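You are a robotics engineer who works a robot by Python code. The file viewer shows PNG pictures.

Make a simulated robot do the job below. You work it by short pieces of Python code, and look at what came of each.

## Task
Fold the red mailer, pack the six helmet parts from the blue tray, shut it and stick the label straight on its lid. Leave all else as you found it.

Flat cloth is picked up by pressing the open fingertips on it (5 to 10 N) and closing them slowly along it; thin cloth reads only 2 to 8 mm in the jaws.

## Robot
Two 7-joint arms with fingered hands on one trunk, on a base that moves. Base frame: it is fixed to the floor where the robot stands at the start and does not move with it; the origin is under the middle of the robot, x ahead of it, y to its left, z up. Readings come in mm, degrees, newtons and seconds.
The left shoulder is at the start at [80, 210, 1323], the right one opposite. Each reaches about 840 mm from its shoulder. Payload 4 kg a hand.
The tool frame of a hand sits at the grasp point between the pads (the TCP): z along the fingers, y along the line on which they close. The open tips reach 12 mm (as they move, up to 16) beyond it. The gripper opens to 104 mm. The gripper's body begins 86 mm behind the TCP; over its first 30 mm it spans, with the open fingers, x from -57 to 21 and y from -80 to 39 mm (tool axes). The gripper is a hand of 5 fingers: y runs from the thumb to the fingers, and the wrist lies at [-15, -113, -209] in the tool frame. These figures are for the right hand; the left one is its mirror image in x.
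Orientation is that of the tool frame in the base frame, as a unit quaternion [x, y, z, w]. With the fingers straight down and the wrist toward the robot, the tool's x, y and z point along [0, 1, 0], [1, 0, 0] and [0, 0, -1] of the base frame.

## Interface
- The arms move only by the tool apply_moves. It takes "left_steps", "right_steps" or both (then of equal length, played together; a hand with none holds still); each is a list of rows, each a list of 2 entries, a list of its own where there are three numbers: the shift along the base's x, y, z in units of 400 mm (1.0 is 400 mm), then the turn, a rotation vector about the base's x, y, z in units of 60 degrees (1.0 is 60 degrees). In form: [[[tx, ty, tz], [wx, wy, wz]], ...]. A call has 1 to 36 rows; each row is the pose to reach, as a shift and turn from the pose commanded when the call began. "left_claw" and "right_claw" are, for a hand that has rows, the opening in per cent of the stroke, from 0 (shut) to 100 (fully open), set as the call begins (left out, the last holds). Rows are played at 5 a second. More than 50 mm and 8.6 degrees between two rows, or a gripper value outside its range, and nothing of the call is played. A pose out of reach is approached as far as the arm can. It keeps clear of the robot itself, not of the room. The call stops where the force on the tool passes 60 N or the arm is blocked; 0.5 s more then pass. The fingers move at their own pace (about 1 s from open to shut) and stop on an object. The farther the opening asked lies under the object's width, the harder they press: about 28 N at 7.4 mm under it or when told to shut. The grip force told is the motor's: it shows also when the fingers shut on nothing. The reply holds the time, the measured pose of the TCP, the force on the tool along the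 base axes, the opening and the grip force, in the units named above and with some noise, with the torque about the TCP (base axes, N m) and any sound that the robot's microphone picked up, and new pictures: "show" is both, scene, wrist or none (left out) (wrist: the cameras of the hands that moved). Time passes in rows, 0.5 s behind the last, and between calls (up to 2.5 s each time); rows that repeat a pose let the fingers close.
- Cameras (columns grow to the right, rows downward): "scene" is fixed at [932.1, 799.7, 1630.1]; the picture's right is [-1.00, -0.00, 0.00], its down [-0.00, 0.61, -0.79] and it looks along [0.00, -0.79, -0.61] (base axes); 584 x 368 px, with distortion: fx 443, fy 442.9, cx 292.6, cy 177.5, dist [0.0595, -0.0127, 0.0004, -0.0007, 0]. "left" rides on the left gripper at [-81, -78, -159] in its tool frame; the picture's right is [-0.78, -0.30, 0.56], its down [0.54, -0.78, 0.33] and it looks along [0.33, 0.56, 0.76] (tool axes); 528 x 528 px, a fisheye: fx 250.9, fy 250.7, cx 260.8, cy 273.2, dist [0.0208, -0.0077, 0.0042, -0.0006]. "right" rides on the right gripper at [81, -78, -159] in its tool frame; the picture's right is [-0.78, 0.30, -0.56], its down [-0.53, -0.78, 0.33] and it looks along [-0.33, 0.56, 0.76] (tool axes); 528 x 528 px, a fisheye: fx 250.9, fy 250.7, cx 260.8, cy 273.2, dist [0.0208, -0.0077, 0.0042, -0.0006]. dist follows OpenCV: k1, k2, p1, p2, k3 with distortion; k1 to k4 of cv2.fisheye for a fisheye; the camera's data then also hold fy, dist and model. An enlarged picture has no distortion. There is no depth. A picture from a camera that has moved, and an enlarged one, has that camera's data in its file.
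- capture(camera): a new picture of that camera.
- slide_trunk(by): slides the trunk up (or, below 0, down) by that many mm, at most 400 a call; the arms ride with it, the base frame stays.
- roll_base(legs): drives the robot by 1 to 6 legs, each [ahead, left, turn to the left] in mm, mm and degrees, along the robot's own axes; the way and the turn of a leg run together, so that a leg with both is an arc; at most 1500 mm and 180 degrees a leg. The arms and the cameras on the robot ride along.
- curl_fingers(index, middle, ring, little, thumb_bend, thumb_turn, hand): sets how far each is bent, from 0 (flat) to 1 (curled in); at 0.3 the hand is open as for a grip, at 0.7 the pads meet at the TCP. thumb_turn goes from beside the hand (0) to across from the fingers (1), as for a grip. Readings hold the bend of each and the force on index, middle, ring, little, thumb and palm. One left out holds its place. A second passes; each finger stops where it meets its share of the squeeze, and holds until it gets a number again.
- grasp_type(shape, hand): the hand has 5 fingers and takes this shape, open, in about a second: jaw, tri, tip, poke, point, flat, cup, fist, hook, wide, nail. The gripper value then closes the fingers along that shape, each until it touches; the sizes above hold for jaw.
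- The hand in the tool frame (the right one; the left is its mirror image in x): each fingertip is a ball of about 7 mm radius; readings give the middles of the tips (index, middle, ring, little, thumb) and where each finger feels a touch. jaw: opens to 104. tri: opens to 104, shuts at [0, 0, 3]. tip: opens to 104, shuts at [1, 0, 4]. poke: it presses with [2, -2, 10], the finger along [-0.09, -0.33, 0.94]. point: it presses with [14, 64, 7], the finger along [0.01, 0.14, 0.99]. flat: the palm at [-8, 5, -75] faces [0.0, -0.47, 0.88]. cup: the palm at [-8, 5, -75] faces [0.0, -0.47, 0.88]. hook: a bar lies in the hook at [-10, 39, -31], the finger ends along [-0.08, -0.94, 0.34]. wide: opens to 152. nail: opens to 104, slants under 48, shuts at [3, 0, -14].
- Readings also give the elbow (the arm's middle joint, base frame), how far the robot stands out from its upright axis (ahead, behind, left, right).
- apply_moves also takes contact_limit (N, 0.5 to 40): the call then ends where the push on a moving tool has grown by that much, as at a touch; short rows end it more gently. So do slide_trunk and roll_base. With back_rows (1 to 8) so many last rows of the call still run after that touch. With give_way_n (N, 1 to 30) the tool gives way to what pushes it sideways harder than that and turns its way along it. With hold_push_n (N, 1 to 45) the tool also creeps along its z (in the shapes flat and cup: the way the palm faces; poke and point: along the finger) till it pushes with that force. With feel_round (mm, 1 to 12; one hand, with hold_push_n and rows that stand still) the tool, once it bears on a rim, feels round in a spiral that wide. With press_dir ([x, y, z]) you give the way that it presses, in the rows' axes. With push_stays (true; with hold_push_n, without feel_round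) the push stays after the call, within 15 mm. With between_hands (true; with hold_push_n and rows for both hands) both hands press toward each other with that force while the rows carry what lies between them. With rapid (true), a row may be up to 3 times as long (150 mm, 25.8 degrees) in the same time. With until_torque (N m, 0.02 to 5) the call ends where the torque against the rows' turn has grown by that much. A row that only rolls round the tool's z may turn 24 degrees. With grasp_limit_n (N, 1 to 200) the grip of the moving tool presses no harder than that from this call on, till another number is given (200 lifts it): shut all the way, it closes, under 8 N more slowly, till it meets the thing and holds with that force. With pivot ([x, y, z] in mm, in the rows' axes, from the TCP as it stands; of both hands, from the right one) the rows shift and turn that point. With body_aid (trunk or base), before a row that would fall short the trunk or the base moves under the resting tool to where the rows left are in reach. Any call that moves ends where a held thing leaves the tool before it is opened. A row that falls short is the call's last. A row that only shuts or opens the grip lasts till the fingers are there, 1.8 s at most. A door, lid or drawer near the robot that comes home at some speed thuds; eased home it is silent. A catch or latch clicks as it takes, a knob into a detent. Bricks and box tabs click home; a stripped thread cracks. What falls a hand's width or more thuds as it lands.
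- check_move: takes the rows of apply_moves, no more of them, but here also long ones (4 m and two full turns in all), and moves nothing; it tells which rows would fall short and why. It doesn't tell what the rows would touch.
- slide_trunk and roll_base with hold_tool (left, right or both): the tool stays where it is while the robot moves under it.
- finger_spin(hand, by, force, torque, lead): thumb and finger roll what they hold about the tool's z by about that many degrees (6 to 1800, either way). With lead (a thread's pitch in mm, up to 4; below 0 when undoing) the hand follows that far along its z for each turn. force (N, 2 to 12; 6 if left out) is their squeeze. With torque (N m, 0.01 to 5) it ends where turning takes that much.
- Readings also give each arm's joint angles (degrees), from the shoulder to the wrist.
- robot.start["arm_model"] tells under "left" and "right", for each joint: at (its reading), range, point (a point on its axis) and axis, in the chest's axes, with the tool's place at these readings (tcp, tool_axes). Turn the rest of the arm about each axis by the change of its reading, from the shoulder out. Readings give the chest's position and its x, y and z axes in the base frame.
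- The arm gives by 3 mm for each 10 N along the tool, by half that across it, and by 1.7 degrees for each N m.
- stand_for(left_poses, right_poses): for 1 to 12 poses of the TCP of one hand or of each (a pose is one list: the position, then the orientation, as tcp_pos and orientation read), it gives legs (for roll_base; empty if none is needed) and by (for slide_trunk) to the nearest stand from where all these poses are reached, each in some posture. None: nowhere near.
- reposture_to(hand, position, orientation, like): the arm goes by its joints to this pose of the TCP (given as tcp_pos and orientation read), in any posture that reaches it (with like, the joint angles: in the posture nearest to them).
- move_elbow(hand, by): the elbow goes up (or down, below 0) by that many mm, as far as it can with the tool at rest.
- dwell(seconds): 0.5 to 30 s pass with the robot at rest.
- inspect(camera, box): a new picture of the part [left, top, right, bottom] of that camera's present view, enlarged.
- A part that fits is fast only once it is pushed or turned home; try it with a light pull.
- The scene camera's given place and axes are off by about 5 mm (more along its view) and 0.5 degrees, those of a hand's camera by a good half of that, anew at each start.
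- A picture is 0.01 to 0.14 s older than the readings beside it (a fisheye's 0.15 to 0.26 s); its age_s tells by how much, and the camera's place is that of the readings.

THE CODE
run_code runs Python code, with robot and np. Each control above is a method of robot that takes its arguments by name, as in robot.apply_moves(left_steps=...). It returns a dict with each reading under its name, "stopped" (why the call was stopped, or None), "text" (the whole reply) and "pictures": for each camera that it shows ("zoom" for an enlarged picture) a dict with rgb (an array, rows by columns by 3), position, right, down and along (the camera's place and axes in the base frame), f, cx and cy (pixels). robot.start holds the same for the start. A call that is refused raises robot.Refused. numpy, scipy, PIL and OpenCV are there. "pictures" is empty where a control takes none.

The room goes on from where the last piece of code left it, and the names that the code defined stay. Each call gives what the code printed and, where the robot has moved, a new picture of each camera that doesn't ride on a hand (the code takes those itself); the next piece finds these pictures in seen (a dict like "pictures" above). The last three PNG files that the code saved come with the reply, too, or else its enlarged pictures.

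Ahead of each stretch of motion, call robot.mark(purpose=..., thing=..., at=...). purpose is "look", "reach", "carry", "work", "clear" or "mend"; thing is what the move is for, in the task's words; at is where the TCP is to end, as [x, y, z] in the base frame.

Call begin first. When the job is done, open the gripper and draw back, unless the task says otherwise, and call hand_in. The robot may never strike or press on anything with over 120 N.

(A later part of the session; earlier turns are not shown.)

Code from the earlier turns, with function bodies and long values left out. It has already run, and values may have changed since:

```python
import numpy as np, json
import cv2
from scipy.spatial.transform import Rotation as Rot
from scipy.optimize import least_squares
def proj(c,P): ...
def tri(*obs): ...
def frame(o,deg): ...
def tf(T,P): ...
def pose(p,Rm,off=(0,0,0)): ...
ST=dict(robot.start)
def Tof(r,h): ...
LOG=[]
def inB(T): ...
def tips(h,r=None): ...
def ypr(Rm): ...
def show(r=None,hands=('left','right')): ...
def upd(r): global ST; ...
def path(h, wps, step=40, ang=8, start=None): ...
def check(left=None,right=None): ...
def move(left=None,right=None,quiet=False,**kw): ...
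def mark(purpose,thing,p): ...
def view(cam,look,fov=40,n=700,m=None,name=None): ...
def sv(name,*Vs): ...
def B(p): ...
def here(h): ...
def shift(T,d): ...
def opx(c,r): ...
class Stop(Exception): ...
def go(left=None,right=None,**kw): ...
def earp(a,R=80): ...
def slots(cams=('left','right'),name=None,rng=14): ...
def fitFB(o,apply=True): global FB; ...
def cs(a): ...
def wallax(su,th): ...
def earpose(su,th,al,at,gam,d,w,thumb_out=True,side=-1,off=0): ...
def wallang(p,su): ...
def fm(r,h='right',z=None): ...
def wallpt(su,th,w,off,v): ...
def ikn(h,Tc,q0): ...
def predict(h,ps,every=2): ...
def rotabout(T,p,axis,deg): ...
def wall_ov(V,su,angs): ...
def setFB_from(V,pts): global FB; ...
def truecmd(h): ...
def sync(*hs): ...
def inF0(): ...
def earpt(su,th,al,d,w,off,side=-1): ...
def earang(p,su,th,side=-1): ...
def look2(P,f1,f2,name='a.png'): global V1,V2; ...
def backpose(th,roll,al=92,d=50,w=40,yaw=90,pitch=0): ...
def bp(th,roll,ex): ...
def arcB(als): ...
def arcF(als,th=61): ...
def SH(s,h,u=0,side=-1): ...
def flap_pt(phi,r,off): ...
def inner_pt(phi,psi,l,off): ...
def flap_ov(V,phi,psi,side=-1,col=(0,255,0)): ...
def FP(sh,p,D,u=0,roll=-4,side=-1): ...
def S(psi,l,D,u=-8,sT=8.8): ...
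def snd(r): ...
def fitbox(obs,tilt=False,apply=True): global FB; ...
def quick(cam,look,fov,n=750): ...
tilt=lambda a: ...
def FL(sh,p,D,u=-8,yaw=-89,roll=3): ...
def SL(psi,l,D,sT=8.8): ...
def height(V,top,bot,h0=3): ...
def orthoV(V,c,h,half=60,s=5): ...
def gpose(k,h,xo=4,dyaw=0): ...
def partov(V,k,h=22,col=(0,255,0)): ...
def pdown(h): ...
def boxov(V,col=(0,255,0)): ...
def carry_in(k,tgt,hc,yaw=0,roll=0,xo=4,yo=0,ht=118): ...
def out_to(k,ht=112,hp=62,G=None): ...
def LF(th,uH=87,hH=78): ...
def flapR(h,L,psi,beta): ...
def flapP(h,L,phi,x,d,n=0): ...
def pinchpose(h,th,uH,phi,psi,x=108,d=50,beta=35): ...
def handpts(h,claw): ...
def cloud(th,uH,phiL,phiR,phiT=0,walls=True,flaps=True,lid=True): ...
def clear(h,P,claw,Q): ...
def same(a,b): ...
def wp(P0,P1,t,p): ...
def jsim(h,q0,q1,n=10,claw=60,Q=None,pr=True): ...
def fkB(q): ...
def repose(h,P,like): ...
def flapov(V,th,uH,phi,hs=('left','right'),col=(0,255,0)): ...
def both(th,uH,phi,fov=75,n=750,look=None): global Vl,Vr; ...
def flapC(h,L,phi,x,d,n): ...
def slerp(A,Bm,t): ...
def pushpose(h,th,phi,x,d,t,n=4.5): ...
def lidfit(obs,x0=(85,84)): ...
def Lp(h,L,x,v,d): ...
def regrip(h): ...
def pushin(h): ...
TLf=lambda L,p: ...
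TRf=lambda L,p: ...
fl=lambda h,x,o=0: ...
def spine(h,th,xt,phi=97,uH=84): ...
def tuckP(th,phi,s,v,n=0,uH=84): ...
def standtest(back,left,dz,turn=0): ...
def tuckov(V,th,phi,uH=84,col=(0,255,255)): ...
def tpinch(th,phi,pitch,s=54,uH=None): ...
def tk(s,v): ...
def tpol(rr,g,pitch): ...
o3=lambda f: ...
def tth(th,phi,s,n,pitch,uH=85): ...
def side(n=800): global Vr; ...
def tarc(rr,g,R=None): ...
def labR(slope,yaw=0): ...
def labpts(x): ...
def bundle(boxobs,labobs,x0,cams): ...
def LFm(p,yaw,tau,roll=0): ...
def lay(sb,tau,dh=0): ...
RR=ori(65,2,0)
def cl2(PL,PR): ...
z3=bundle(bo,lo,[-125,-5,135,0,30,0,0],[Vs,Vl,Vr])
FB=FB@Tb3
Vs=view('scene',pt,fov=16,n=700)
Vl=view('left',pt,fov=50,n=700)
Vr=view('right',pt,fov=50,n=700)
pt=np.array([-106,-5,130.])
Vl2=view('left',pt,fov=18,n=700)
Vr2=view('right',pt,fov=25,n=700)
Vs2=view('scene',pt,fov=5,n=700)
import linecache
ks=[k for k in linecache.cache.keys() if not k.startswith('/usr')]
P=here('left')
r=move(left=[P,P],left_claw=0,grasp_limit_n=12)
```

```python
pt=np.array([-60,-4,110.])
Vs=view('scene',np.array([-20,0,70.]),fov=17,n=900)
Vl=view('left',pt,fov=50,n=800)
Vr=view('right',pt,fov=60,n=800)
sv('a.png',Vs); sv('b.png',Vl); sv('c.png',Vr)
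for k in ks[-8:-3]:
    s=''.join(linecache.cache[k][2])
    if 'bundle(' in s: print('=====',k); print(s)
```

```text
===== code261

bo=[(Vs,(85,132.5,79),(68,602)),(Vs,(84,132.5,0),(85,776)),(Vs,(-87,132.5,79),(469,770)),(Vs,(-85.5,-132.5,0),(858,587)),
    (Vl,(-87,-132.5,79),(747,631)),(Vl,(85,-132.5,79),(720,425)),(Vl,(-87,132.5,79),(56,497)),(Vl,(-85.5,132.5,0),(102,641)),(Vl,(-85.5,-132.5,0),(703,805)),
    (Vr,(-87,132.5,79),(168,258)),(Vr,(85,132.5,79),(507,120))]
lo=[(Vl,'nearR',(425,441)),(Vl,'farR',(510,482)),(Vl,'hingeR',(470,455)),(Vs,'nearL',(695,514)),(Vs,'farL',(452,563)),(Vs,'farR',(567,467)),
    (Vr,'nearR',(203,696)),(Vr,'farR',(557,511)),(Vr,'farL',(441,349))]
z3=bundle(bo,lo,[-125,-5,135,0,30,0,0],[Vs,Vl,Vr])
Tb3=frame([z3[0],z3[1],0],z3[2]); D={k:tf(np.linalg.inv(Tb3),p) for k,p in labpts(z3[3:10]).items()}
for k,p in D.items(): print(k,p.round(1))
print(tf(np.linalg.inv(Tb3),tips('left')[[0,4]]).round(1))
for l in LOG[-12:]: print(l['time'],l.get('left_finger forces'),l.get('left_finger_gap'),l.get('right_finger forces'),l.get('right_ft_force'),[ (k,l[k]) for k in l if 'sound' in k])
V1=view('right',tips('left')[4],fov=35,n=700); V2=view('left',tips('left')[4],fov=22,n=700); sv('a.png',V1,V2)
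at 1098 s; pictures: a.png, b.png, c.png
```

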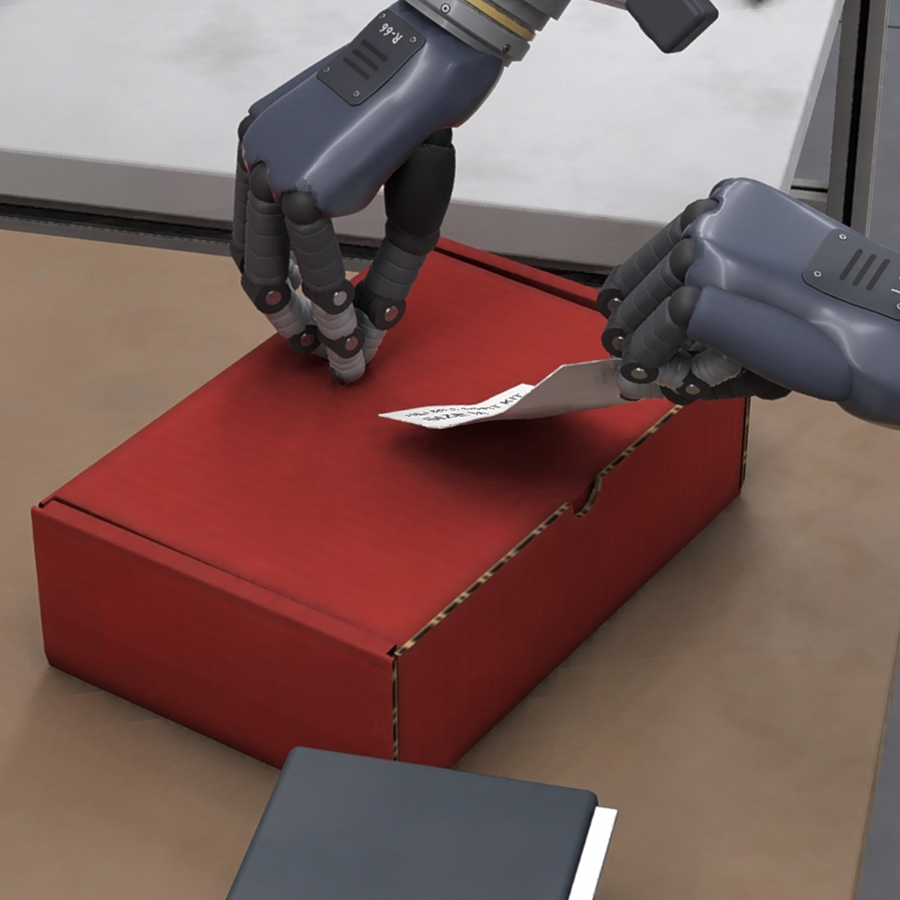

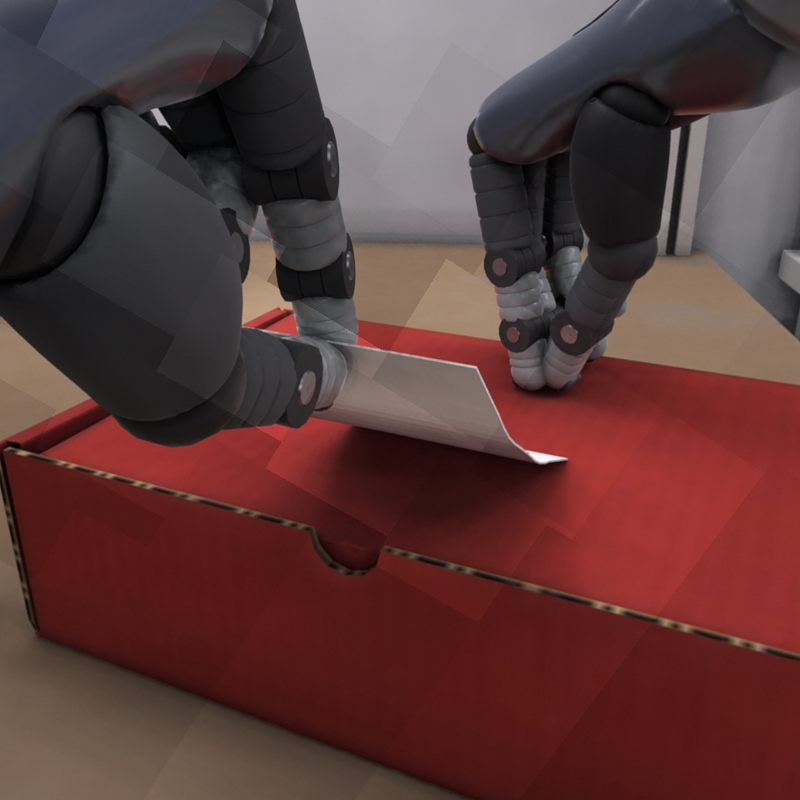

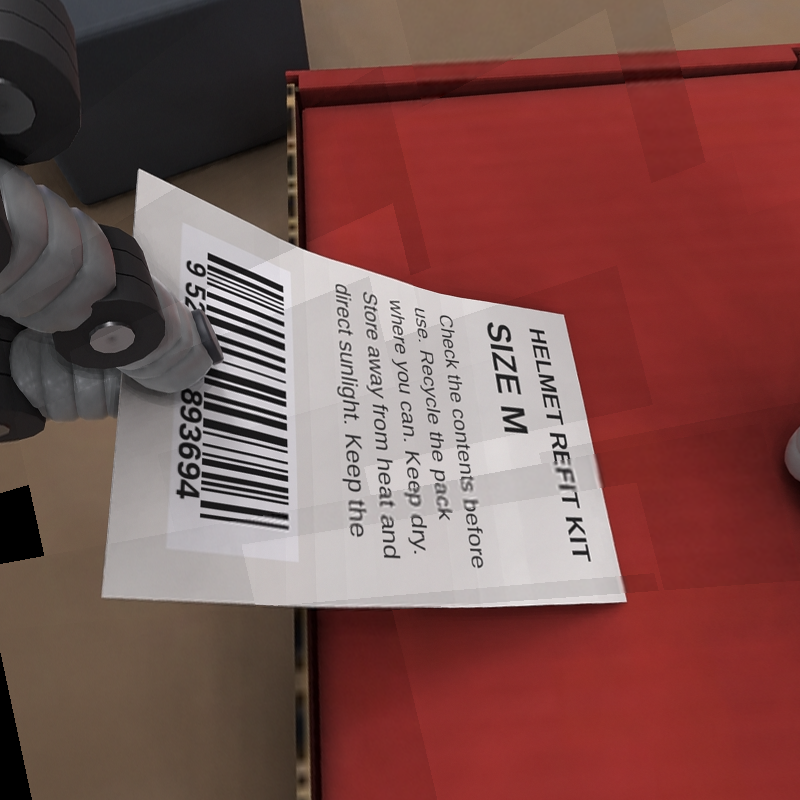

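```python
for nm,ob in (('farL',[(Vs,379,415),(Vr,563,314)]),('farR',[(Vs,523,384),(Vl,567,460),(Vr,626,602)]),('nearR',[(Vl,475,366),(Vr,102,596)]),('nearL',[(Vr,138,168),(Vs,620,403)])):
    p,res=tri(*ob); print(nm,B(p),res)
print(tips('left'))
r=upd(robot.dwell(seconds=0.5)); print(r['left_fingertips'],r['left_touch'],r['left_finger forces'],r['left_bend'])
V1=view('left',tips('left')[4],fov=25,n=700); V2=view('right',tips('left')[4],fov=35,n=700); sv('a.png',V1,V2)
```

```text
farL [-11.3  26.6  93.8] [6.7, 6.7]
farR [-19.7 -44.3  81.1] [6.3, 1.4, 6.2]
nearR [-104.2  -43.2  141.1] [1.2, 1.2]
nearL [-109.5   28.5  141.2] [5.5, 5.5]
[[ -97.8  -11.2  139. ]
 [-145.9    4.   176.4]
 [-154.3   18.5  177.3]
 [-160.8   30.   180.2]
 [-105.4   -3.1  136.2]]
[[-3.8, 0.0, 2.7], [7.8, -1.8, -58.6], [24.5, -5.9, -65.3], [37.0, -6.2, -69.8], [3.3, -6.5, 0.5]] [[-1.1, -3.5, 2.3], None, None, None, [-0.4, -4.6, 2.6]] [10.2, 0.1, 0.0, 0.1, 9.8, 0.0] [0.71, 1.0, 1.0, 1.0, 0.68, 1.0]
at 1098 s; pictures: scene, a.png
```

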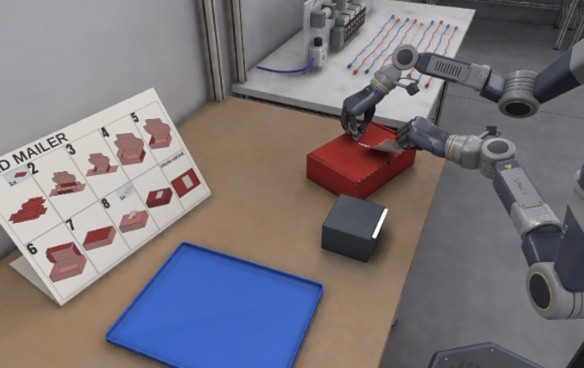

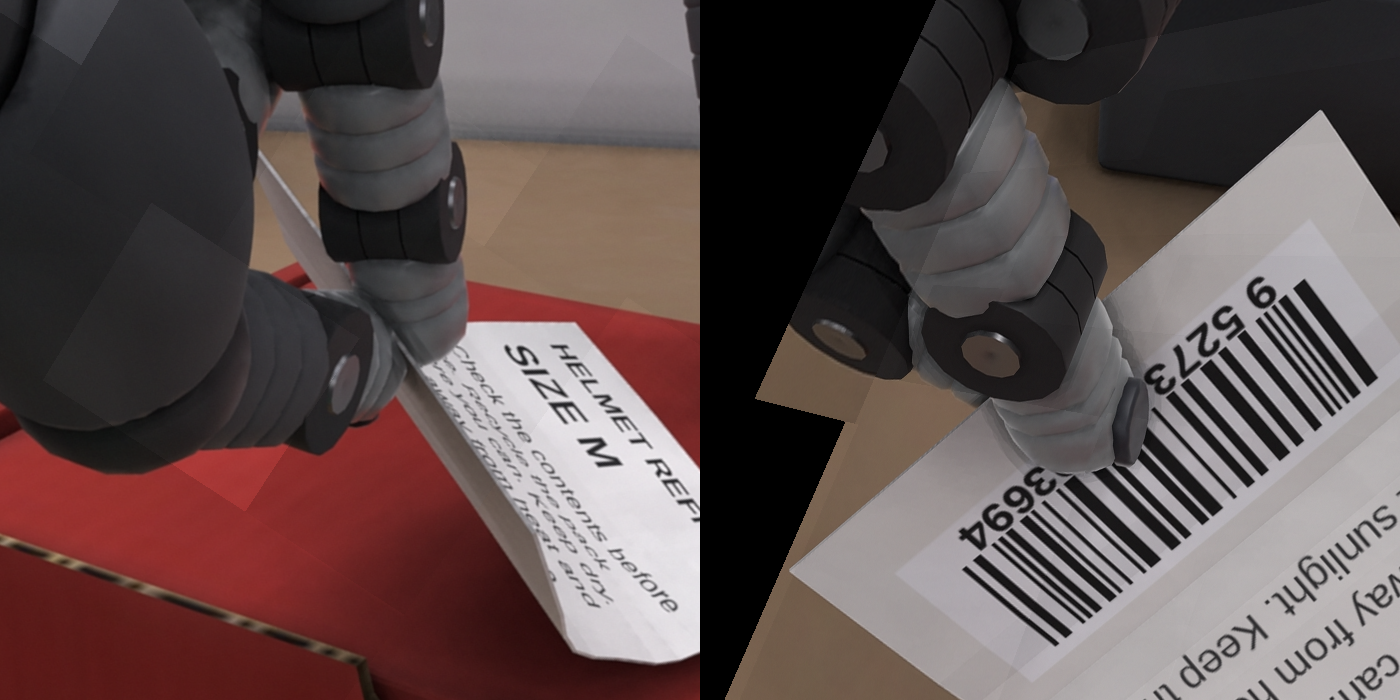

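```python
r=upd(robot.dwell(seconds=1.0)); print(r['left_fingertips'],r['left_touch'],r['left_finger forces'],r['left_bend']); show(r)
pt=np.array([-60,-4,120.])
Vs=view('scene',np.array([-20,0,70.]),fov=17,n=900)
Vl=view('left',pt,fov=50,n=800)
Vr=view('right',pt,fov=70,n=800)
sv('a.png',Vs); sv('b.png',Vl); sv('c.png',Vr)
```

```text
[[-3.1, 0.7, 3.1], [7.8, -1.8, -58.6], [24.8, -4.2, -66.2], [36.9, -4.9, -71.3], [3.3, -7.7, 1.4]] [[-0.2, -3.1, 1.9], None, None, None, [0.1, -4.1, 1.4]] [13.1, 0.0, 0.0, 0.0, 13.2, 0.0] [0.71, 1.0, 1.0, 1.0, 0.67, 1.0]
t 1099.3 stopped: None []
  left tcp [-101.    -2.3  141.6] ypr [ 7.6 46.6 -5.3] F [ 0.9 -0.9  0.5] gap 1.3 grip 11.7 ff [13.1, 0.0, 0.0, 0.0, 13.2, 0.0] q [-92.8, 1.2, 39.5, 95.8, -76.4, -49.4, 80.8]
  right tcp [ 41.  -19.   89.9] ypr [64.8  2.8 -0.7] F [-1.  -0.9  8.3] gap 0.2 grip 9.6 ff [0.0, 0.0, 0.0, 0.0, 0.0, 0.1] q [22.0, 45.2, -42.0, 64.4, 52.6, -67.6, -39.5]
at 1099 s; pictures: scene, a.png, b.png, c.png
```

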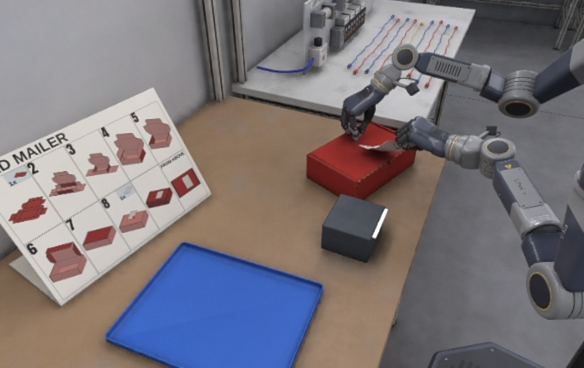

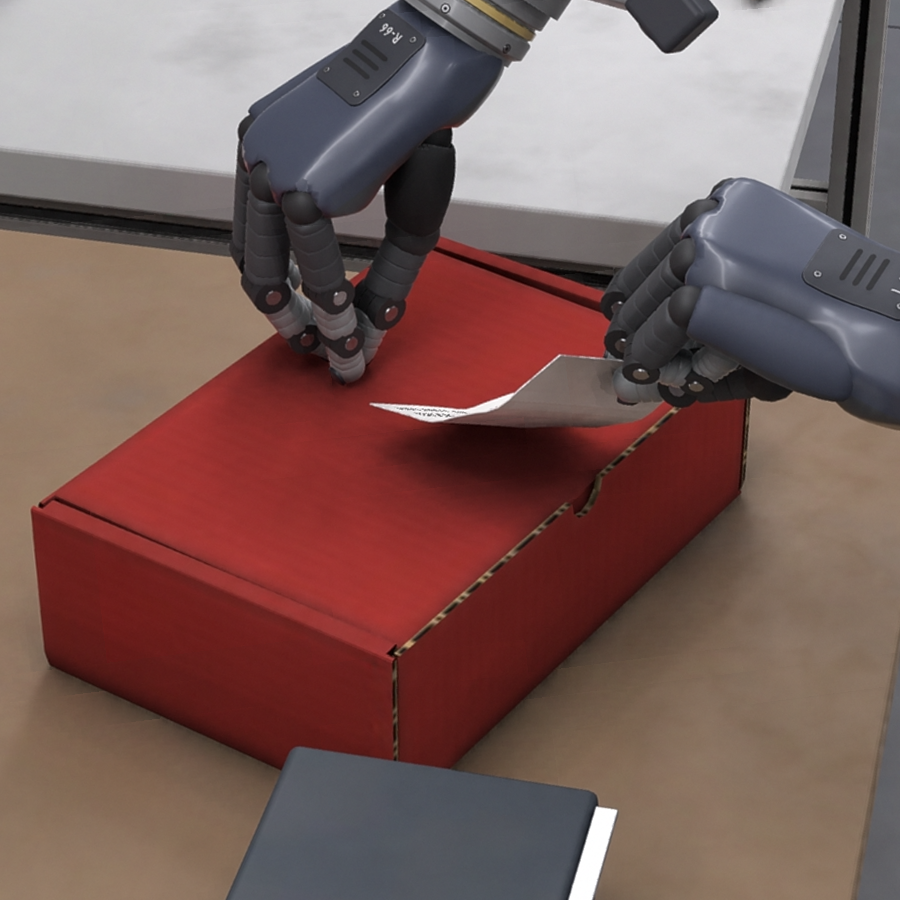

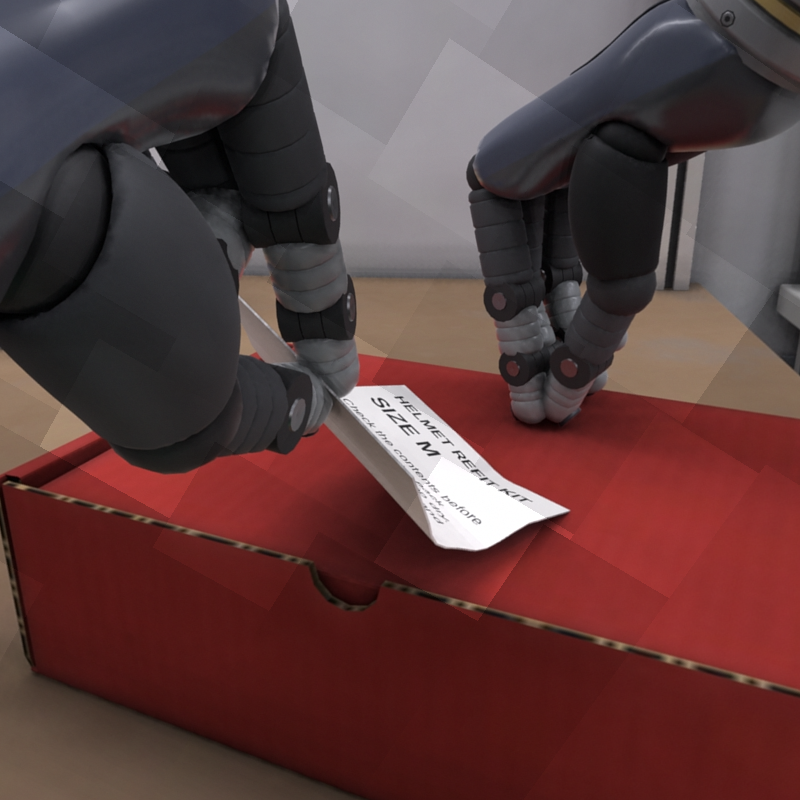

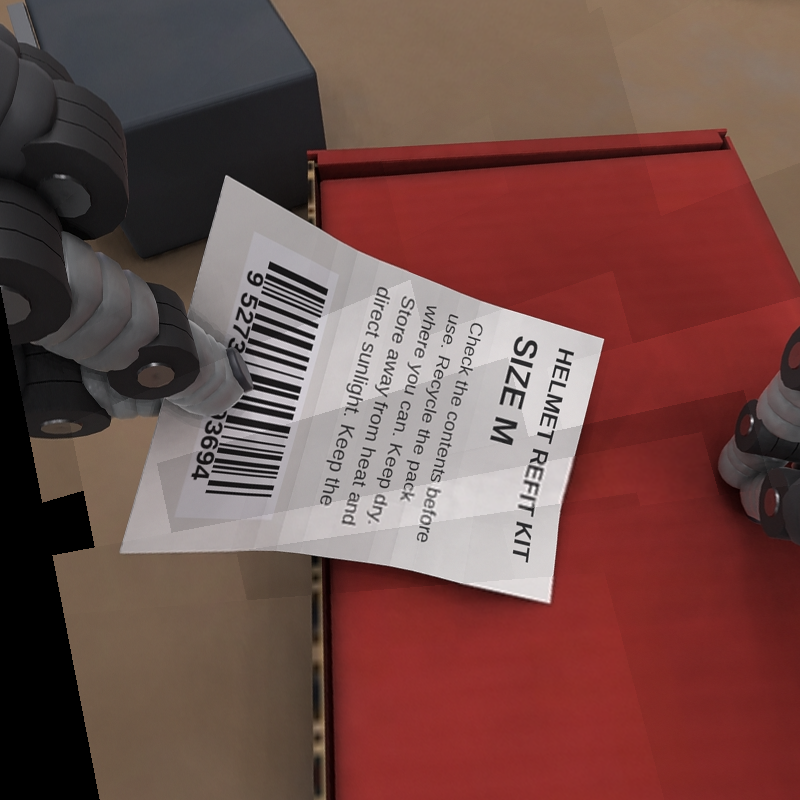

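```python
CC=z3[10:].reshape(3,6)
def prjc(V,Pb,c):
    Wp=tf(FB,np.array(Pb,float)); Rr=Rot.from_rotvec(np.radians(c[:3])).as_matrix(); return proj(V,V['position']+Rr@(Wp-V['position']-c[3:]))[0],np.linalg.norm(Wp-V['position'])/V['f']
def tric(obs,x0=(-50,0,110)):
    f=lambda p: np.concatenate([(prjc(V,p,CC[i])[0]-px)*prjc(V,p,CC[i])[1] for i,V,px in obs])
    s=least_squares(f,x0); return s.x,np.abs(s.fun).max()
LP={}
for nm,ob in (('nearR',[(2,Vr,(120,553)),(1,Vl,(438,547)),(0,Vs,(560,354))]),('farR',[(2,Vr,(551,603)),(1,Vl,(570,511))]),('farL',[(2,Vr,(604,339)),(1,Vl,(405,385)),(0,Vs,(370,404))]),('nearL',[(2,Vr,(226,175)),(1,Vl,(152,140))]),
              ('h1R',[(2,Vr,(275,550)),(1,Vl,(478,550)),(0,Vs,(513,394))]),('h1L',[(2,Vr,(345,245)),(0,Vs,(560,428))])):
    LP[nm],e=tric(ob); print(nm,LP[nm],round(e,1))
print(np.linalg.norm(LP['nearL']-LP['nearR']),np.linalg.norm(LP['farL']-LP['farR']),np.linalg.norm(LP['h1R']-LP['nearR']))
P=inB(Tof(ST,'left'))
for k,p in LP.items(): print(k,'tool',tf(np.linalg.inv(P),p))
```

```text
nearR [-97.8 -28.3 120.2] 35.7
farR [-22.  -44.3  75.8] 0.2
farL [ 0.9 23.6 99.3] 0.7
nearL [-93.6  28.6 175.7] 14.8
h1R [-70.7 -25.2  95. ] 29.3
h1L [-80.7  33.  127.2] 11.5
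79.6427462318064 75.39988359706908 37.09873733818327
nearR tool [-24.1 -17.4  16.1]
farR tool [-45.7  -1.1 101.1]
farL tool [ 16.  42. 104.]
nearL tool [ 26.4  34.5 -17. ]
h1R tool [-22.2 -16.9  53.2]
h1L tool [33.5  8.7 25.8]
at 1099 s; pictures: none, as the robot has not moved
```

```python
for nm,ob in (('nearR',[(2,Vr,(120,553)),(1,Vl,(438,547))]),('farR',[(2,Vr,(551,603)),(1,Vl,(570,511))]),('farL',[(2,Vr,(604,339)),(1,Vl,(405,385)),(0,Vs,(370,404))]),('nearL',[(2,Vr,(226,175)),(0,Vs,(560,354))]),
              ('h1R',[(2,Vr,(275,550)),(1,Vl,(478,550))]),('h1L',[(2,Vr,(345,245)),(0,Vs,(513,394))]),('h2L',[(2,Vr,(478,305)),(0,Vs,(440,421))])):
    LP[nm],e=tric(ob); print(nm,LP[nm],round(e,1))
print(np.linalg.norm(LP['nearL']-LP['nearR']),np.linalg.norm(LP['farL']-LP['farR']),np.linalg.norm(LP['h1R']-LP['nearR']),np.linalg.norm(LP['h1L']-LP['nearL']))
for k,p in LP.items(): print(k,'tool',tf(np.linalg.inv(P),p))
ey=LP['nearL']-LP['nearR']+LP['h1L']-LP['h1R']; ey/=np.linalg.norm(ey)
ex=LP['h1L']-LP['nearL']+LP['h1R']-LP['nearR']; ex-=ey*(ex@ey); ex/=np.linalg.norm(ex)
Tl=np.eye(4); Tl[:3,:3]=np.c_[ex,ey,np.cross(ex,ey)]; Tl[:3,3]=(LP['nearL']+LP['nearR'])/2
print(Rot.from_matrix(Tl[:3,:3]).as_euler('ZYX',degrees=True),Tl[:3,3])
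REL=np.linalg.inv(Tl)@P
FAR=np.array([57.3,-17,78.5])
for sb,tau in ((33,15),(20,25),(10,35),(0,44),(0,35),(0,55)):
    Q=lay(sb,tau); print(sb,tau,Q[:3,3],ypr(Q[:3,:3]))
```

```text
nearR [-120.3  -35.5  115.6] 5.3
farR [-22.  -44.3  75.8] 0.2
farL [ 0.9 23.6 99.3] 0.7
nearL [-92.1  31.2 158.3] 0.3
h1R [-91.2 -33.9  98.4] 5.1
h1L [-71.4  32.5 134.4] 1.2
h2L [-36.8  31.  109. ] 1.2
84.05928561660689 75.39988359706908 33.839877059012004 31.63329587136755
nearR tool [-27.8 -37.1   2.6]
farR tool [-45.7  -1.1 101.1]
farL tool [ 16.  42. 104.]
nearL tool [30.3 23.3 -3.9]
h1R tool [-28.5 -29.7  35.6]
h1L tool [31.1 20.2 27.6]
h2L tool [27.4 24.8 70.1]
[ 5.9 38.  38.1] [-106.2   -2.2  136.9]
33 15 [-40.7 -13.3 136. ] [ 11.3  65.9 -42.2]
20 25 [-45.6 -13.3 125.4] [ 19.6  53.2 -39.5]
10 35 [-45.2 -13.3 116.9] [ 26.7  41.6 -35.5]
0 44 [-42.2 -13.3 106.9] [ 31.9  32.2 -31.1]
0 35 [-46.4 -13.3 103.2] [ 26.7  41.6 -35.5]
0 55 [-36.4 -13.3 110.3] [ 36.7  21.9 -24.9]
at 1099 s; pictures: none, as the robot has not moved
```

```python
Vl2=view('left',np.array([-85,-22,118.]),fov=34,n=1000)
Vr2=view('right',np.array([-65,-5,115.]),fov=55,n=1000)
for V,i in ((Vl2,1),(Vr2,2)):
    im=V['rgb'].copy()
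    for k,p in LP.items():
        q=prjc(V,p,CC[i])[0]; cv2.circle(im,(int(q[0]),int(q[1])),4,(0,255,0),1); cv2.putText(im,k,(int(q[0])+5,int(q[1])),0,0.45,(0,255,0),1)
    V['ov']=im
sv('a.png',Vl2); sv('b.png',Vr2)
```

```text
at 1099 s; pictures: a.png, b.png
```

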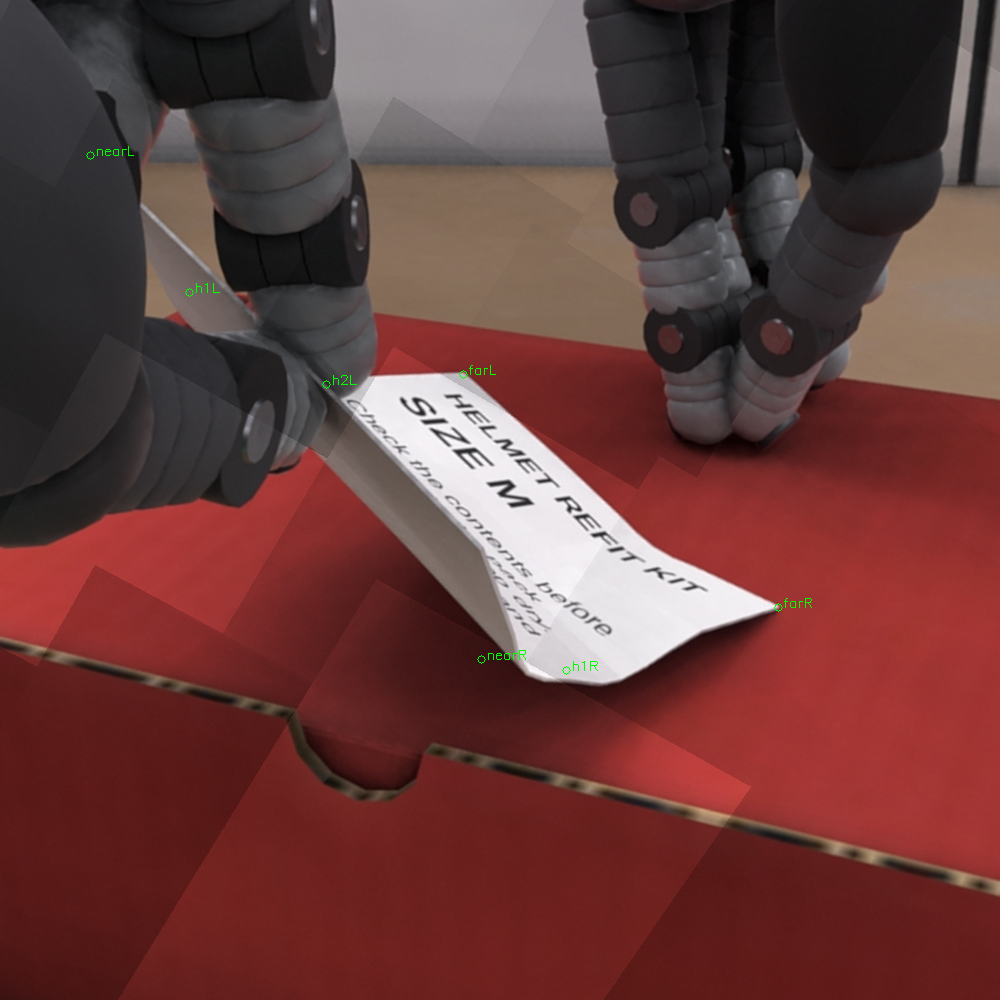

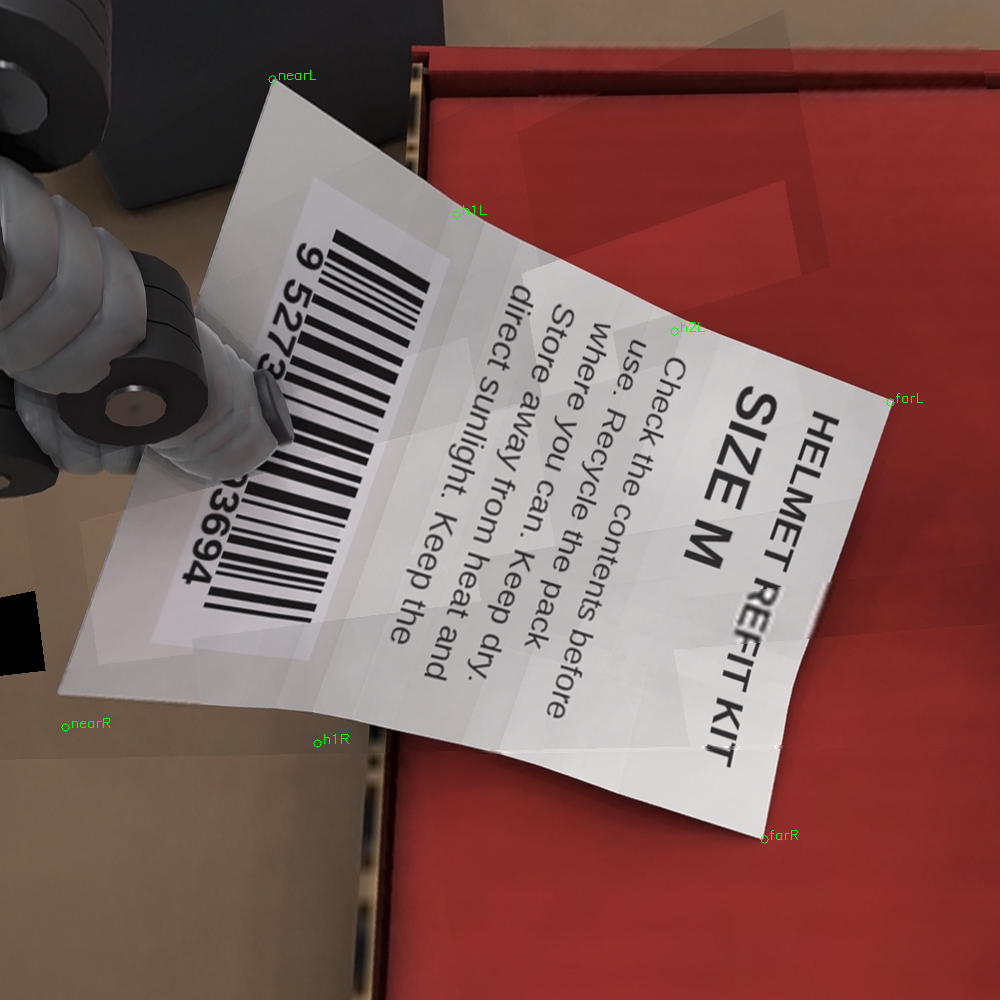

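```python
for nm,ob in (('nearR',[(2,Vr2,(58,693)),(1,Vl2,(483,552))]),('h1R',[(2,Vr2,(313,712)),(1,Vl2,(527,675))]),('h2R',[(2,Vr2,(498,752)),(1,Vl2,(612,683))]),('h3R',[(2,Vr2,(612,793)),(1,Vl2,(700,633))]),('farM',[(2,Vr2,(793,690)),(1,Vl2,(635,537))])):
    LP[nm],e=tric(ob); print(nm,LP[nm],round(e,1))
print(np.linalg.norm(LP['nearL']-LP['nearR']),np.linalg.norm(LP['h1R']-LP['nearR']),np.linalg.norm(LP['h1L']-LP['nearL']),np.linalg.norm(LP['h1L']-LP['h1R']))
for k,p in LP.items(): print(k,'tool',tf(np.linalg.inv(P),p))
ey=LP['nearL']-LP['nearR']+LP['h1L']-LP['h1R']; ey/=np.linalg.norm(ey)
ex=LP['h1L']-LP['nearL']+LP['h1R']-LP['nearR']; ex-=ey*(ex@ey); ex/=np.linalg.norm(ex)
Tl=np.eye(4); Tl[:3,:3]=np.c_[ex,ey,np.cross(ex,ey)]; Tl[:3,3]=(LP['nearL']+LP['nearR'])/2
print(Rot.from_matrix(Tl[:3,:3]).as_euler('ZYX',degrees=True),Tl[:3,3])
REL=np.linalg.inv(Tl)@P; print(REL[:3,3])
HL,RL_=handpts('left',0)
PRh=shift(here('right'),[8,0,32])
for sb,tau in ((33,15),(20,25),(10,35),(0,44),(0,35),(0,28)):
    Q=lay(sb,tau); A=tf(Q,HL); m=(A[:,0]>-90)
    print(sb,tau,Q[:3,3],ypr(Q[:3,:3]),'cl hands',cl2(Q,PRh),cl2(Q,here('right')),'low over box',(A[m,2]-RL_[m]).min().round(0),'low all',(A[:,2]-RL_).min().round(0),'cam',tf(Q,np.array([-81,-78,-159.])))
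```

```text
nearR [-117.   -34.   126.7] 0.2
h1R [-92.5 -29.1  97.2] 0.1
h2R [-65.2 -31.4  81.7] 0.5
h3R [-47.  -38.3  82.4] 0.1
farM [-16.2 -19.3  80.9] 2.1
76.53318017288943 38.63988189656286 31.63329587136755 74.95123469353584
nearR tool [-27.7 -26.5  -2.5]
farR tool [-45.7  -1.1 101.1]
farL tool [ 16.  42. 104.]
nearL tool [30.3 23.3 -3.9]
h1R tool [-23.4 -30.6  35.7]
h1L tool [31.1 20.2 27.6]
h2L tool [27.4 24.8 70.1]
h2R tool [-27.8 -23.9  66.1]
h3R tool [-37.1 -12.2  78.6]
farM tool [-22.3  10.4 102.6]
[12.9 46.7 41.5] [-104.5   -1.4  142.5]
[ 2.9 -0.1  2.5]
33 15 [-39.9 -17.1 132.2] [  3.4  79.6 -41.8] cl hands 58.0 44.0 low over box 99.0 low all 13.0 cam [-204.7 -119.3  150.5]
20 25 [-45.5 -17.1 121.6] [ 12.1  66.4 -40.4] cl hands 64.0 49.0 low over box 96.0 low all 42.0 cam [-204.6 -119.3  168.2]
10 35 [-45.8 -17.1 113.1] [ 19.9  54.  -37.7] cl hands 65.0 51.0 low over box 91.0 low all 74.0 cam [-194.4 -119.3  186.6]
0 44 [-43.4 -17.1 103.3] [ 25.9  43.8 -34.2] cl hands 65.0 52.0 low over box 85.0 low all 85.0 cam [-178.6 -119.3  199.1]
0 35 [-47.  -17.1  99.5] [ 19.9  54.  -37.7] cl hands 70.0 56.0 low over box 78.0 low all 60.0 cam [-195.6 -119.3  173. ]
0 28 [-49.4 -17.1  96.2] [ 14.5  62.6 -39.7] cl hands 74.0 59.0 low over box 72.0 low all 28.0 cam [-205.8 -119.3  151. ]
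at 1099 s; pictures: none, as the robot has not moved
```

```python
sync('left')
W1=LFm([-104,-2,150],8,33,24)@REL; W2=LFm([-100,-4,156],1,20,3)@REL; W3=LFm([-39,-17,152],0,20,0)@REL
ps=path('left',[W1,W2],step=12,ang=4.5); print(len(ps))
full=ps+path('left',[W3,lay(20,27),lay(10,36),lay(0,44)],step=40,ang=8,start=W2)
rc=check(left=full)
```

```text
11
every row is in reach
left fingertips at the last pose, as now bent (base frame): [[703.0, -191.0, 982.0], [672.0, -144.0, 1012.0], [672.0, -127.0, 1005.0], [672.0, -115.0, 1001.0], [697.0, -186.0, 975.0]]
at 1099 s; pictures: scene
```

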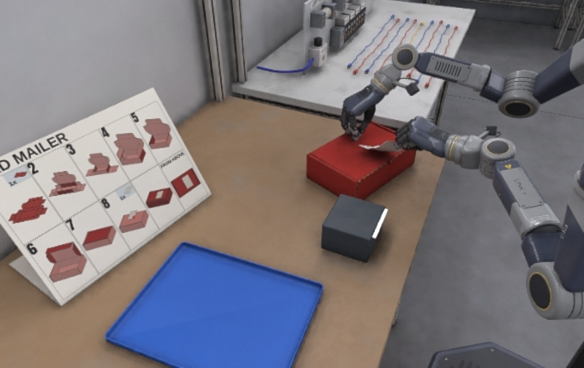

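```python
mark('mend','label',W2)
r=move(left=ps,contact_limit=5); snd(r); print(r['left_fingertips'],r['left_touch']); show(r,['right'])
```

```text
t 1102.0 stopped: None []
  left tcp [-95.1  -3.2 158.5] ypr [  7.9  73.5 -38.3] F [-0.3  0.4  0.3] gap 0.0 grip 12.2 ff [13.1, 0.0, 0.0, 0.0, 13.0, 0.0] q [-89.3, 8.0, 35.9, 72.4, -117.3, -67.9, 149.6]
SOUND: []
[[-3.1, 0.7, 3.1], [7.8, -1.8, -58.6], [24.8, -4.2, -66.2], [36.9, -4.9, -71.3], [2.2, -8.3, 2.4]] [[-0.8, -2.7, 1.5], None, None, None, [-1.2, -4.6, 1.7]]
t 1102.0 stopped: None []
  right tcp [ 41.1 -19.   89.9] ypr [64.8  2.8 -0.7] F [-0.6 -1.1  8.8] gap 0.2 grip 10.1 ff [0.0, 0.0, 0.0, 0.0, 0.0, 0.0] q [22.0, 45.2, -42.0, 64.4, 52.6, -67.6, -39.5]
at 1102 s; pictures: scene
```

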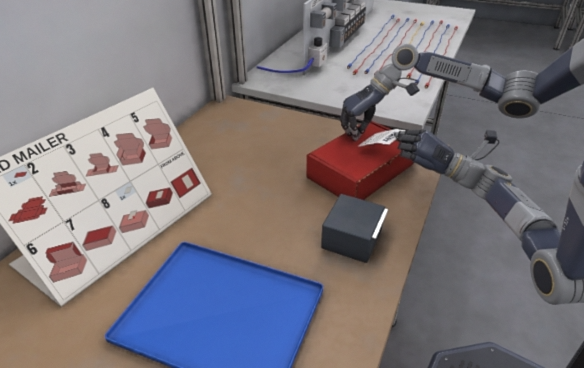

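```python
pt=np.array([-55,-4,125.])
Vs=view('scene',np.array([-20,0,70.]),fov=17,n=900)
Vl=view('left',pt,fov=70,n=900)
Vr=view('right',pt,fov=75,n=900)
sv('a.png',Vs); sv('b.png',Vl); sv('c.png',Vr)
```

```text
at 1102 s; pictures: a.png, b.png, c.png
```

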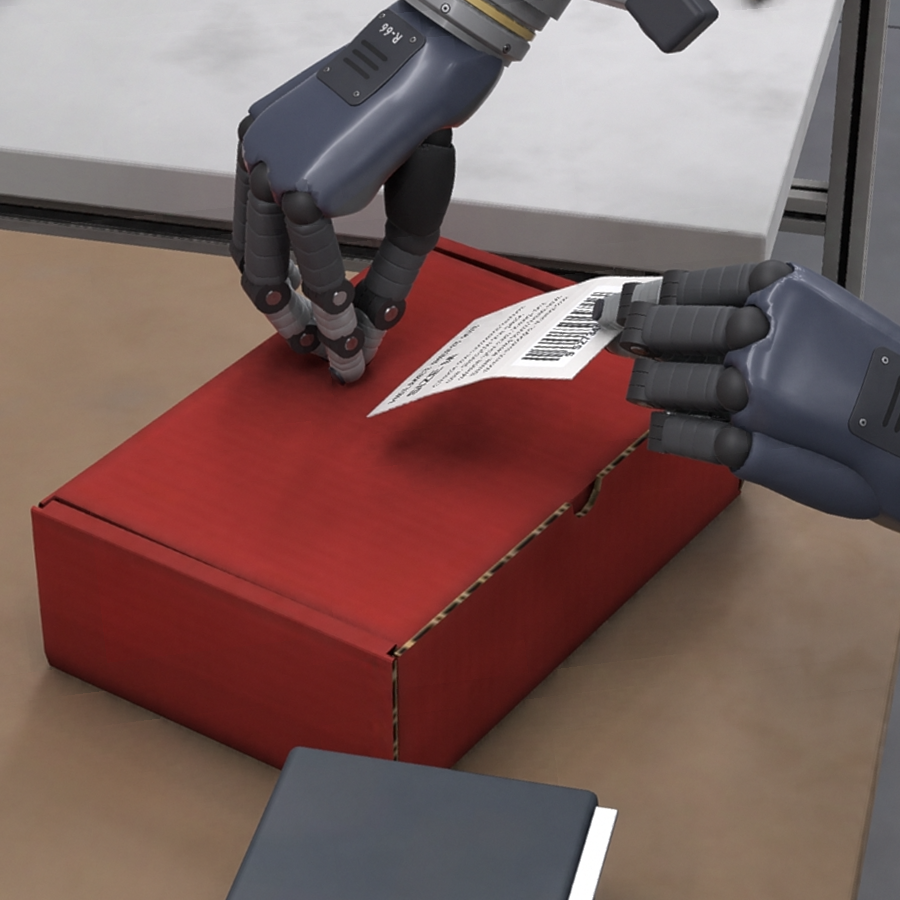

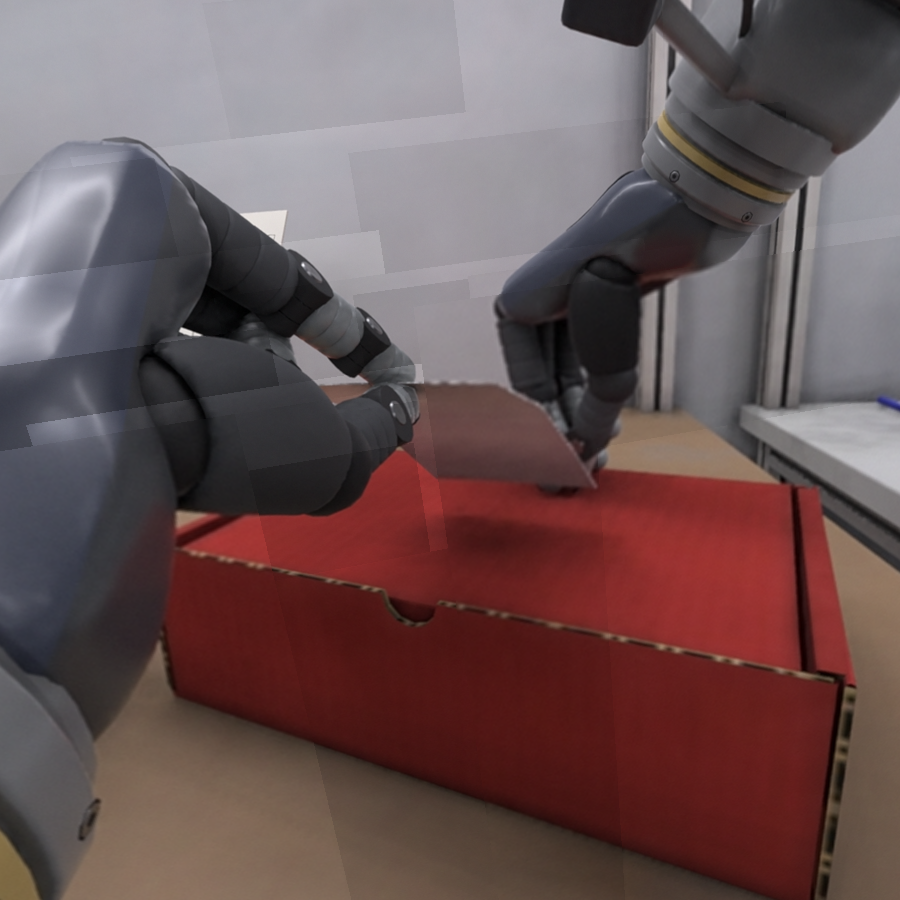

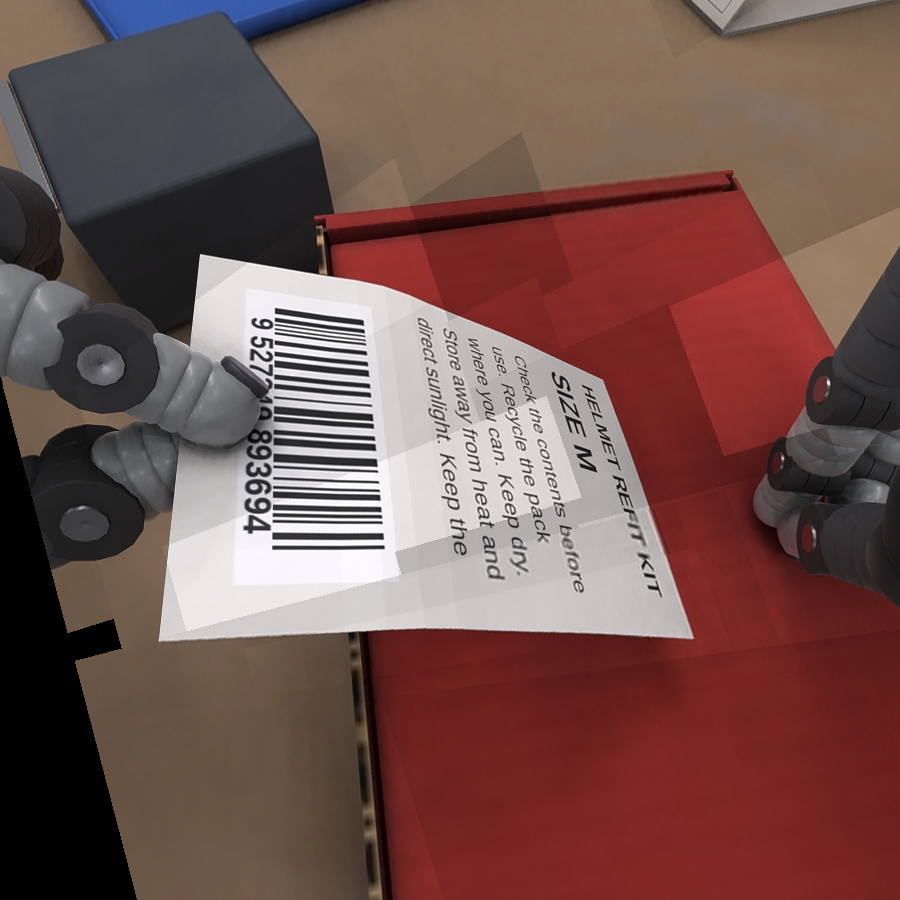

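```python
bo=[(Vs,(85,132.5,79),(32,508)),(Vs,(84,132.5,0),(50,667)),(Vs,(-87,132.5,79),(392,657)),(Vs,(-85.5,-132.5,0),(741,492)),
    (Vl,(-87,-132.5,79),(857,684)),(Vl,(85,-132.5,79),(820,489)),(Vl,(-85.5,132.5,0),(176,694)),
    (Vr,(-87,132.5,79),(314,215)),(Vr,(85,132.5,79),(733,172))]
lo=[(Vl,'nearR',(497,386)),(Vl,'farR',(596,488)),(Vs,'nearL',(572,379)),(Vs,'farL',(367,417)),(Vs,'hingeL',(493,377)),(Vs,'farR',(483,316)),
    (Vr,'nearR',(160,641)),(Vr,'nearL',(201,254)),(Vr,'farR',(693,638)),(Vr,'farL',(604,380)),(Vr,'hingeL',(385,287))]
z4=bundle(bo,lo,[-100,-4,156,0,20,0,18],[Vs,Vl,Vr])
Tb4=frame([z4[0],z4[1],0],z4[2]); D={k:p for k,p in labpts(z4[3:10]).items()}
for k,p in D.items(): print(k,p.round(1))
CC=z4[10:].reshape(3,6)
for nm,ob in (('nearR',[(2,Vr,(160,641)),(1,Vl,(497,386))]),('farR',[(2,Vr,(693,638)),(1,Vl,(596,488)),(0,Vs,(483,316))]),('farL',[(2,Vr,(604,380)),(0,Vs,(367,417))]),('nearL',[(2,Vr,(201,254)),(0,Vs,(572,379))]),('h1L',[(2,Vr,(385,287)),(0,Vs,(493,377))]),('h1R',[(2,Vr,(455,629)),(0,Vs,(611,277))])):
    LP[nm],e=tric(ob); print(nm,LP[nm],round(e,1))
```

```text
box [ 3.  -0.7  0. ] label [-99.8  -1.7 154.4  -3.1  18.1  -4.2  17.3] rel yaw -3.14 +- 0.36 rms 1.25
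cams [ 0.   0.3  0.1 -1.8 -2.9 -0.1 -1.5  0.4  0.4 -0.2  1.1  0.4  0.9  0.1  0.1  1.5  1.8  3.1]
nearL [-98.6  36.5 151.8]
nearR [-101.   -39.9  157.1]
hingeL [-64.4  34.6 140.6]
hingeR [-66.8 -41.7 145.9]
farL [-0.5 29.4 95.1]
farR [ -2.9 -46.9 100.5]
nearR [-100.8  -40.6  156.9] 0.1
farR [ -4.3 -46.7 101.9] 2.5
farL [-0.7 29.8 95.2] 0.4
nearL [-99.2  37.  152.1] 0.2
h1L [-62.9  34.8 139. ] 0.2
h1R [-62.6 -44.6 144.1] 3.2
at 1102 s; pictures: none, as the robot has not moved
```

```python
Pm=inB(Tof(ST,'left')); Tl=LFm(z4[3:6],z4[6],z4[7],z4[8])
sync('left','right')
REL=np.linalg.inv(Tl)@here('left')
print('cmd-meas',here('left')[:3,3]-Pm[:3,3],ypr(here('left')[:3,:3])-ypr(Pm[:3,:3]))
FB=FB@Tb4
FAR=np.array([57.3,-17,78.5])
L0=here('left'); R0=here('right'); print(R0[:3,3],ypr(R0[:3,:3]))
La=lay(35,18,12); Lb=lay(35,18,0.5)
Ls=[shift(L0,[3,0,0]),wp(L0,La,0.25,L0[:3,3]+[14,-4,0]),wp(L0,La,0.6,L0[:3,3]+[36,-10,-1]),wp(L0,La,0.9,La[:3,3]+[-7,1,1]),lay(35,18,9),lay(35,18,4),Lb,
    lay(30,20),lay(25,23),lay(20,27),lay(15,31),lay(10,36),lay(6,39.5),lay(3,42,-0.3),lay(0,44,-0.7)]
Rh=pose([54,-22,128],RR); Rp=pose([26,-17,100],RR)
Rs=[wp(R0,Rh,0.4,[R0[0,3]+2,R0[1,3],103]),wp(R0,Rh,0.8,[47,-20,120]),Rh,Rh,Rh,Rh,Rh]+[pose(p,RR) for p in ([53,-22,127],[51,-21,125],[47,-20,122],[42,-19,118],[36,-18,113],[31,-17,108],[27,-17,103],[26,-17,100])]
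for a,b in zip(Ls,Rs): print(a[:3,3],ypr(a[:3,:3]),b[:3,3],cl2(a,b))
rc=check(left=Ls,right=Rs)
```

```text
cmd-meas [-1.3 -1.1 -1.2] [-0.6 -0.   0.2]
[ 38.  -19.   85.3] [65.2  2.4 -0.6]
[-96.3  -3.5 157.3] [  7.2  73.5 -38.2] [ 40. -19. 103.] 70.0
[-85.3  -7.5 157.3] [  7.5  73.7 -37.2] [ 47. -20. 120.] 78.0
[-63.3 -13.5 156.3] [  8.   74.  -35.8] [ 54. -22. 128.] 74.0
[-44.8 -18.6 150.4] [  8.3  74.3 -34.6] [ 54. -22. 128.] 64.0
[-37.8 -19.6 146.4] [  8.5  74.4 -34.2] [ 54. -22. 128.] 59.0
[-37.8 -19.6 141.4] [  8.5  74.4 -34.2] [ 54. -22. 128.] 60.0
[-37.8 -19.6 137.9] [  8.5  74.4 -34.2] [ 54. -22. 128.] 61.0
[-41.  -19.6 132.6] [  9.8  72.  -33.9] [ 53. -22. 127.] 64.0
[-43.4 -19.6 128.1] [ 11.8  68.5 -33.4] [ 51. -21. 125.] 64.0
[-44.8 -19.6 123.8] [ 14.3  63.8 -32.5] [ 47. -20. 122.] 61.0
[-45.5 -19.6 119.2] [ 16.7  59.3 -31.4] [ 42. -19. 118.] 57.0
[-45.1 -19.6 114.8] [ 19.5  53.8 -29.8] [ 36. -18. 113.] 50.0
[-44.4 -19.6 110.8] [ 21.3  50.  -28.6] [ 31. -17. 108.] 44.0
[-43.7 -19.6 107.4] [ 22.6  47.4 -27.7] [ 27. -17. 103.] 39.0
[-42.9 -19.6 103.7] [ 23.5  45.3 -26.9] [ 26. -17. 100.] 37.0
every row is in reach
left fingertips at the last pose, as now bent (base frame): [[703.0, -196.0, 982.0], [671.0, -152.0, 1014.0], [672.0, -134.0, 1010.0], [672.0, -121.0, 1007.0], [698.0, -191.0, 975.0]]
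right fingertips at the last pose, as now bent (base frame): [[753.0, -232.0, 974.0], [757.0, -249.0, 975.0], [763.0, -264.0, 977.0], [771.0, -278.0, 990.0], [748.0, -241.0, 976.0]]
at 1102 s; pictures: scene
```

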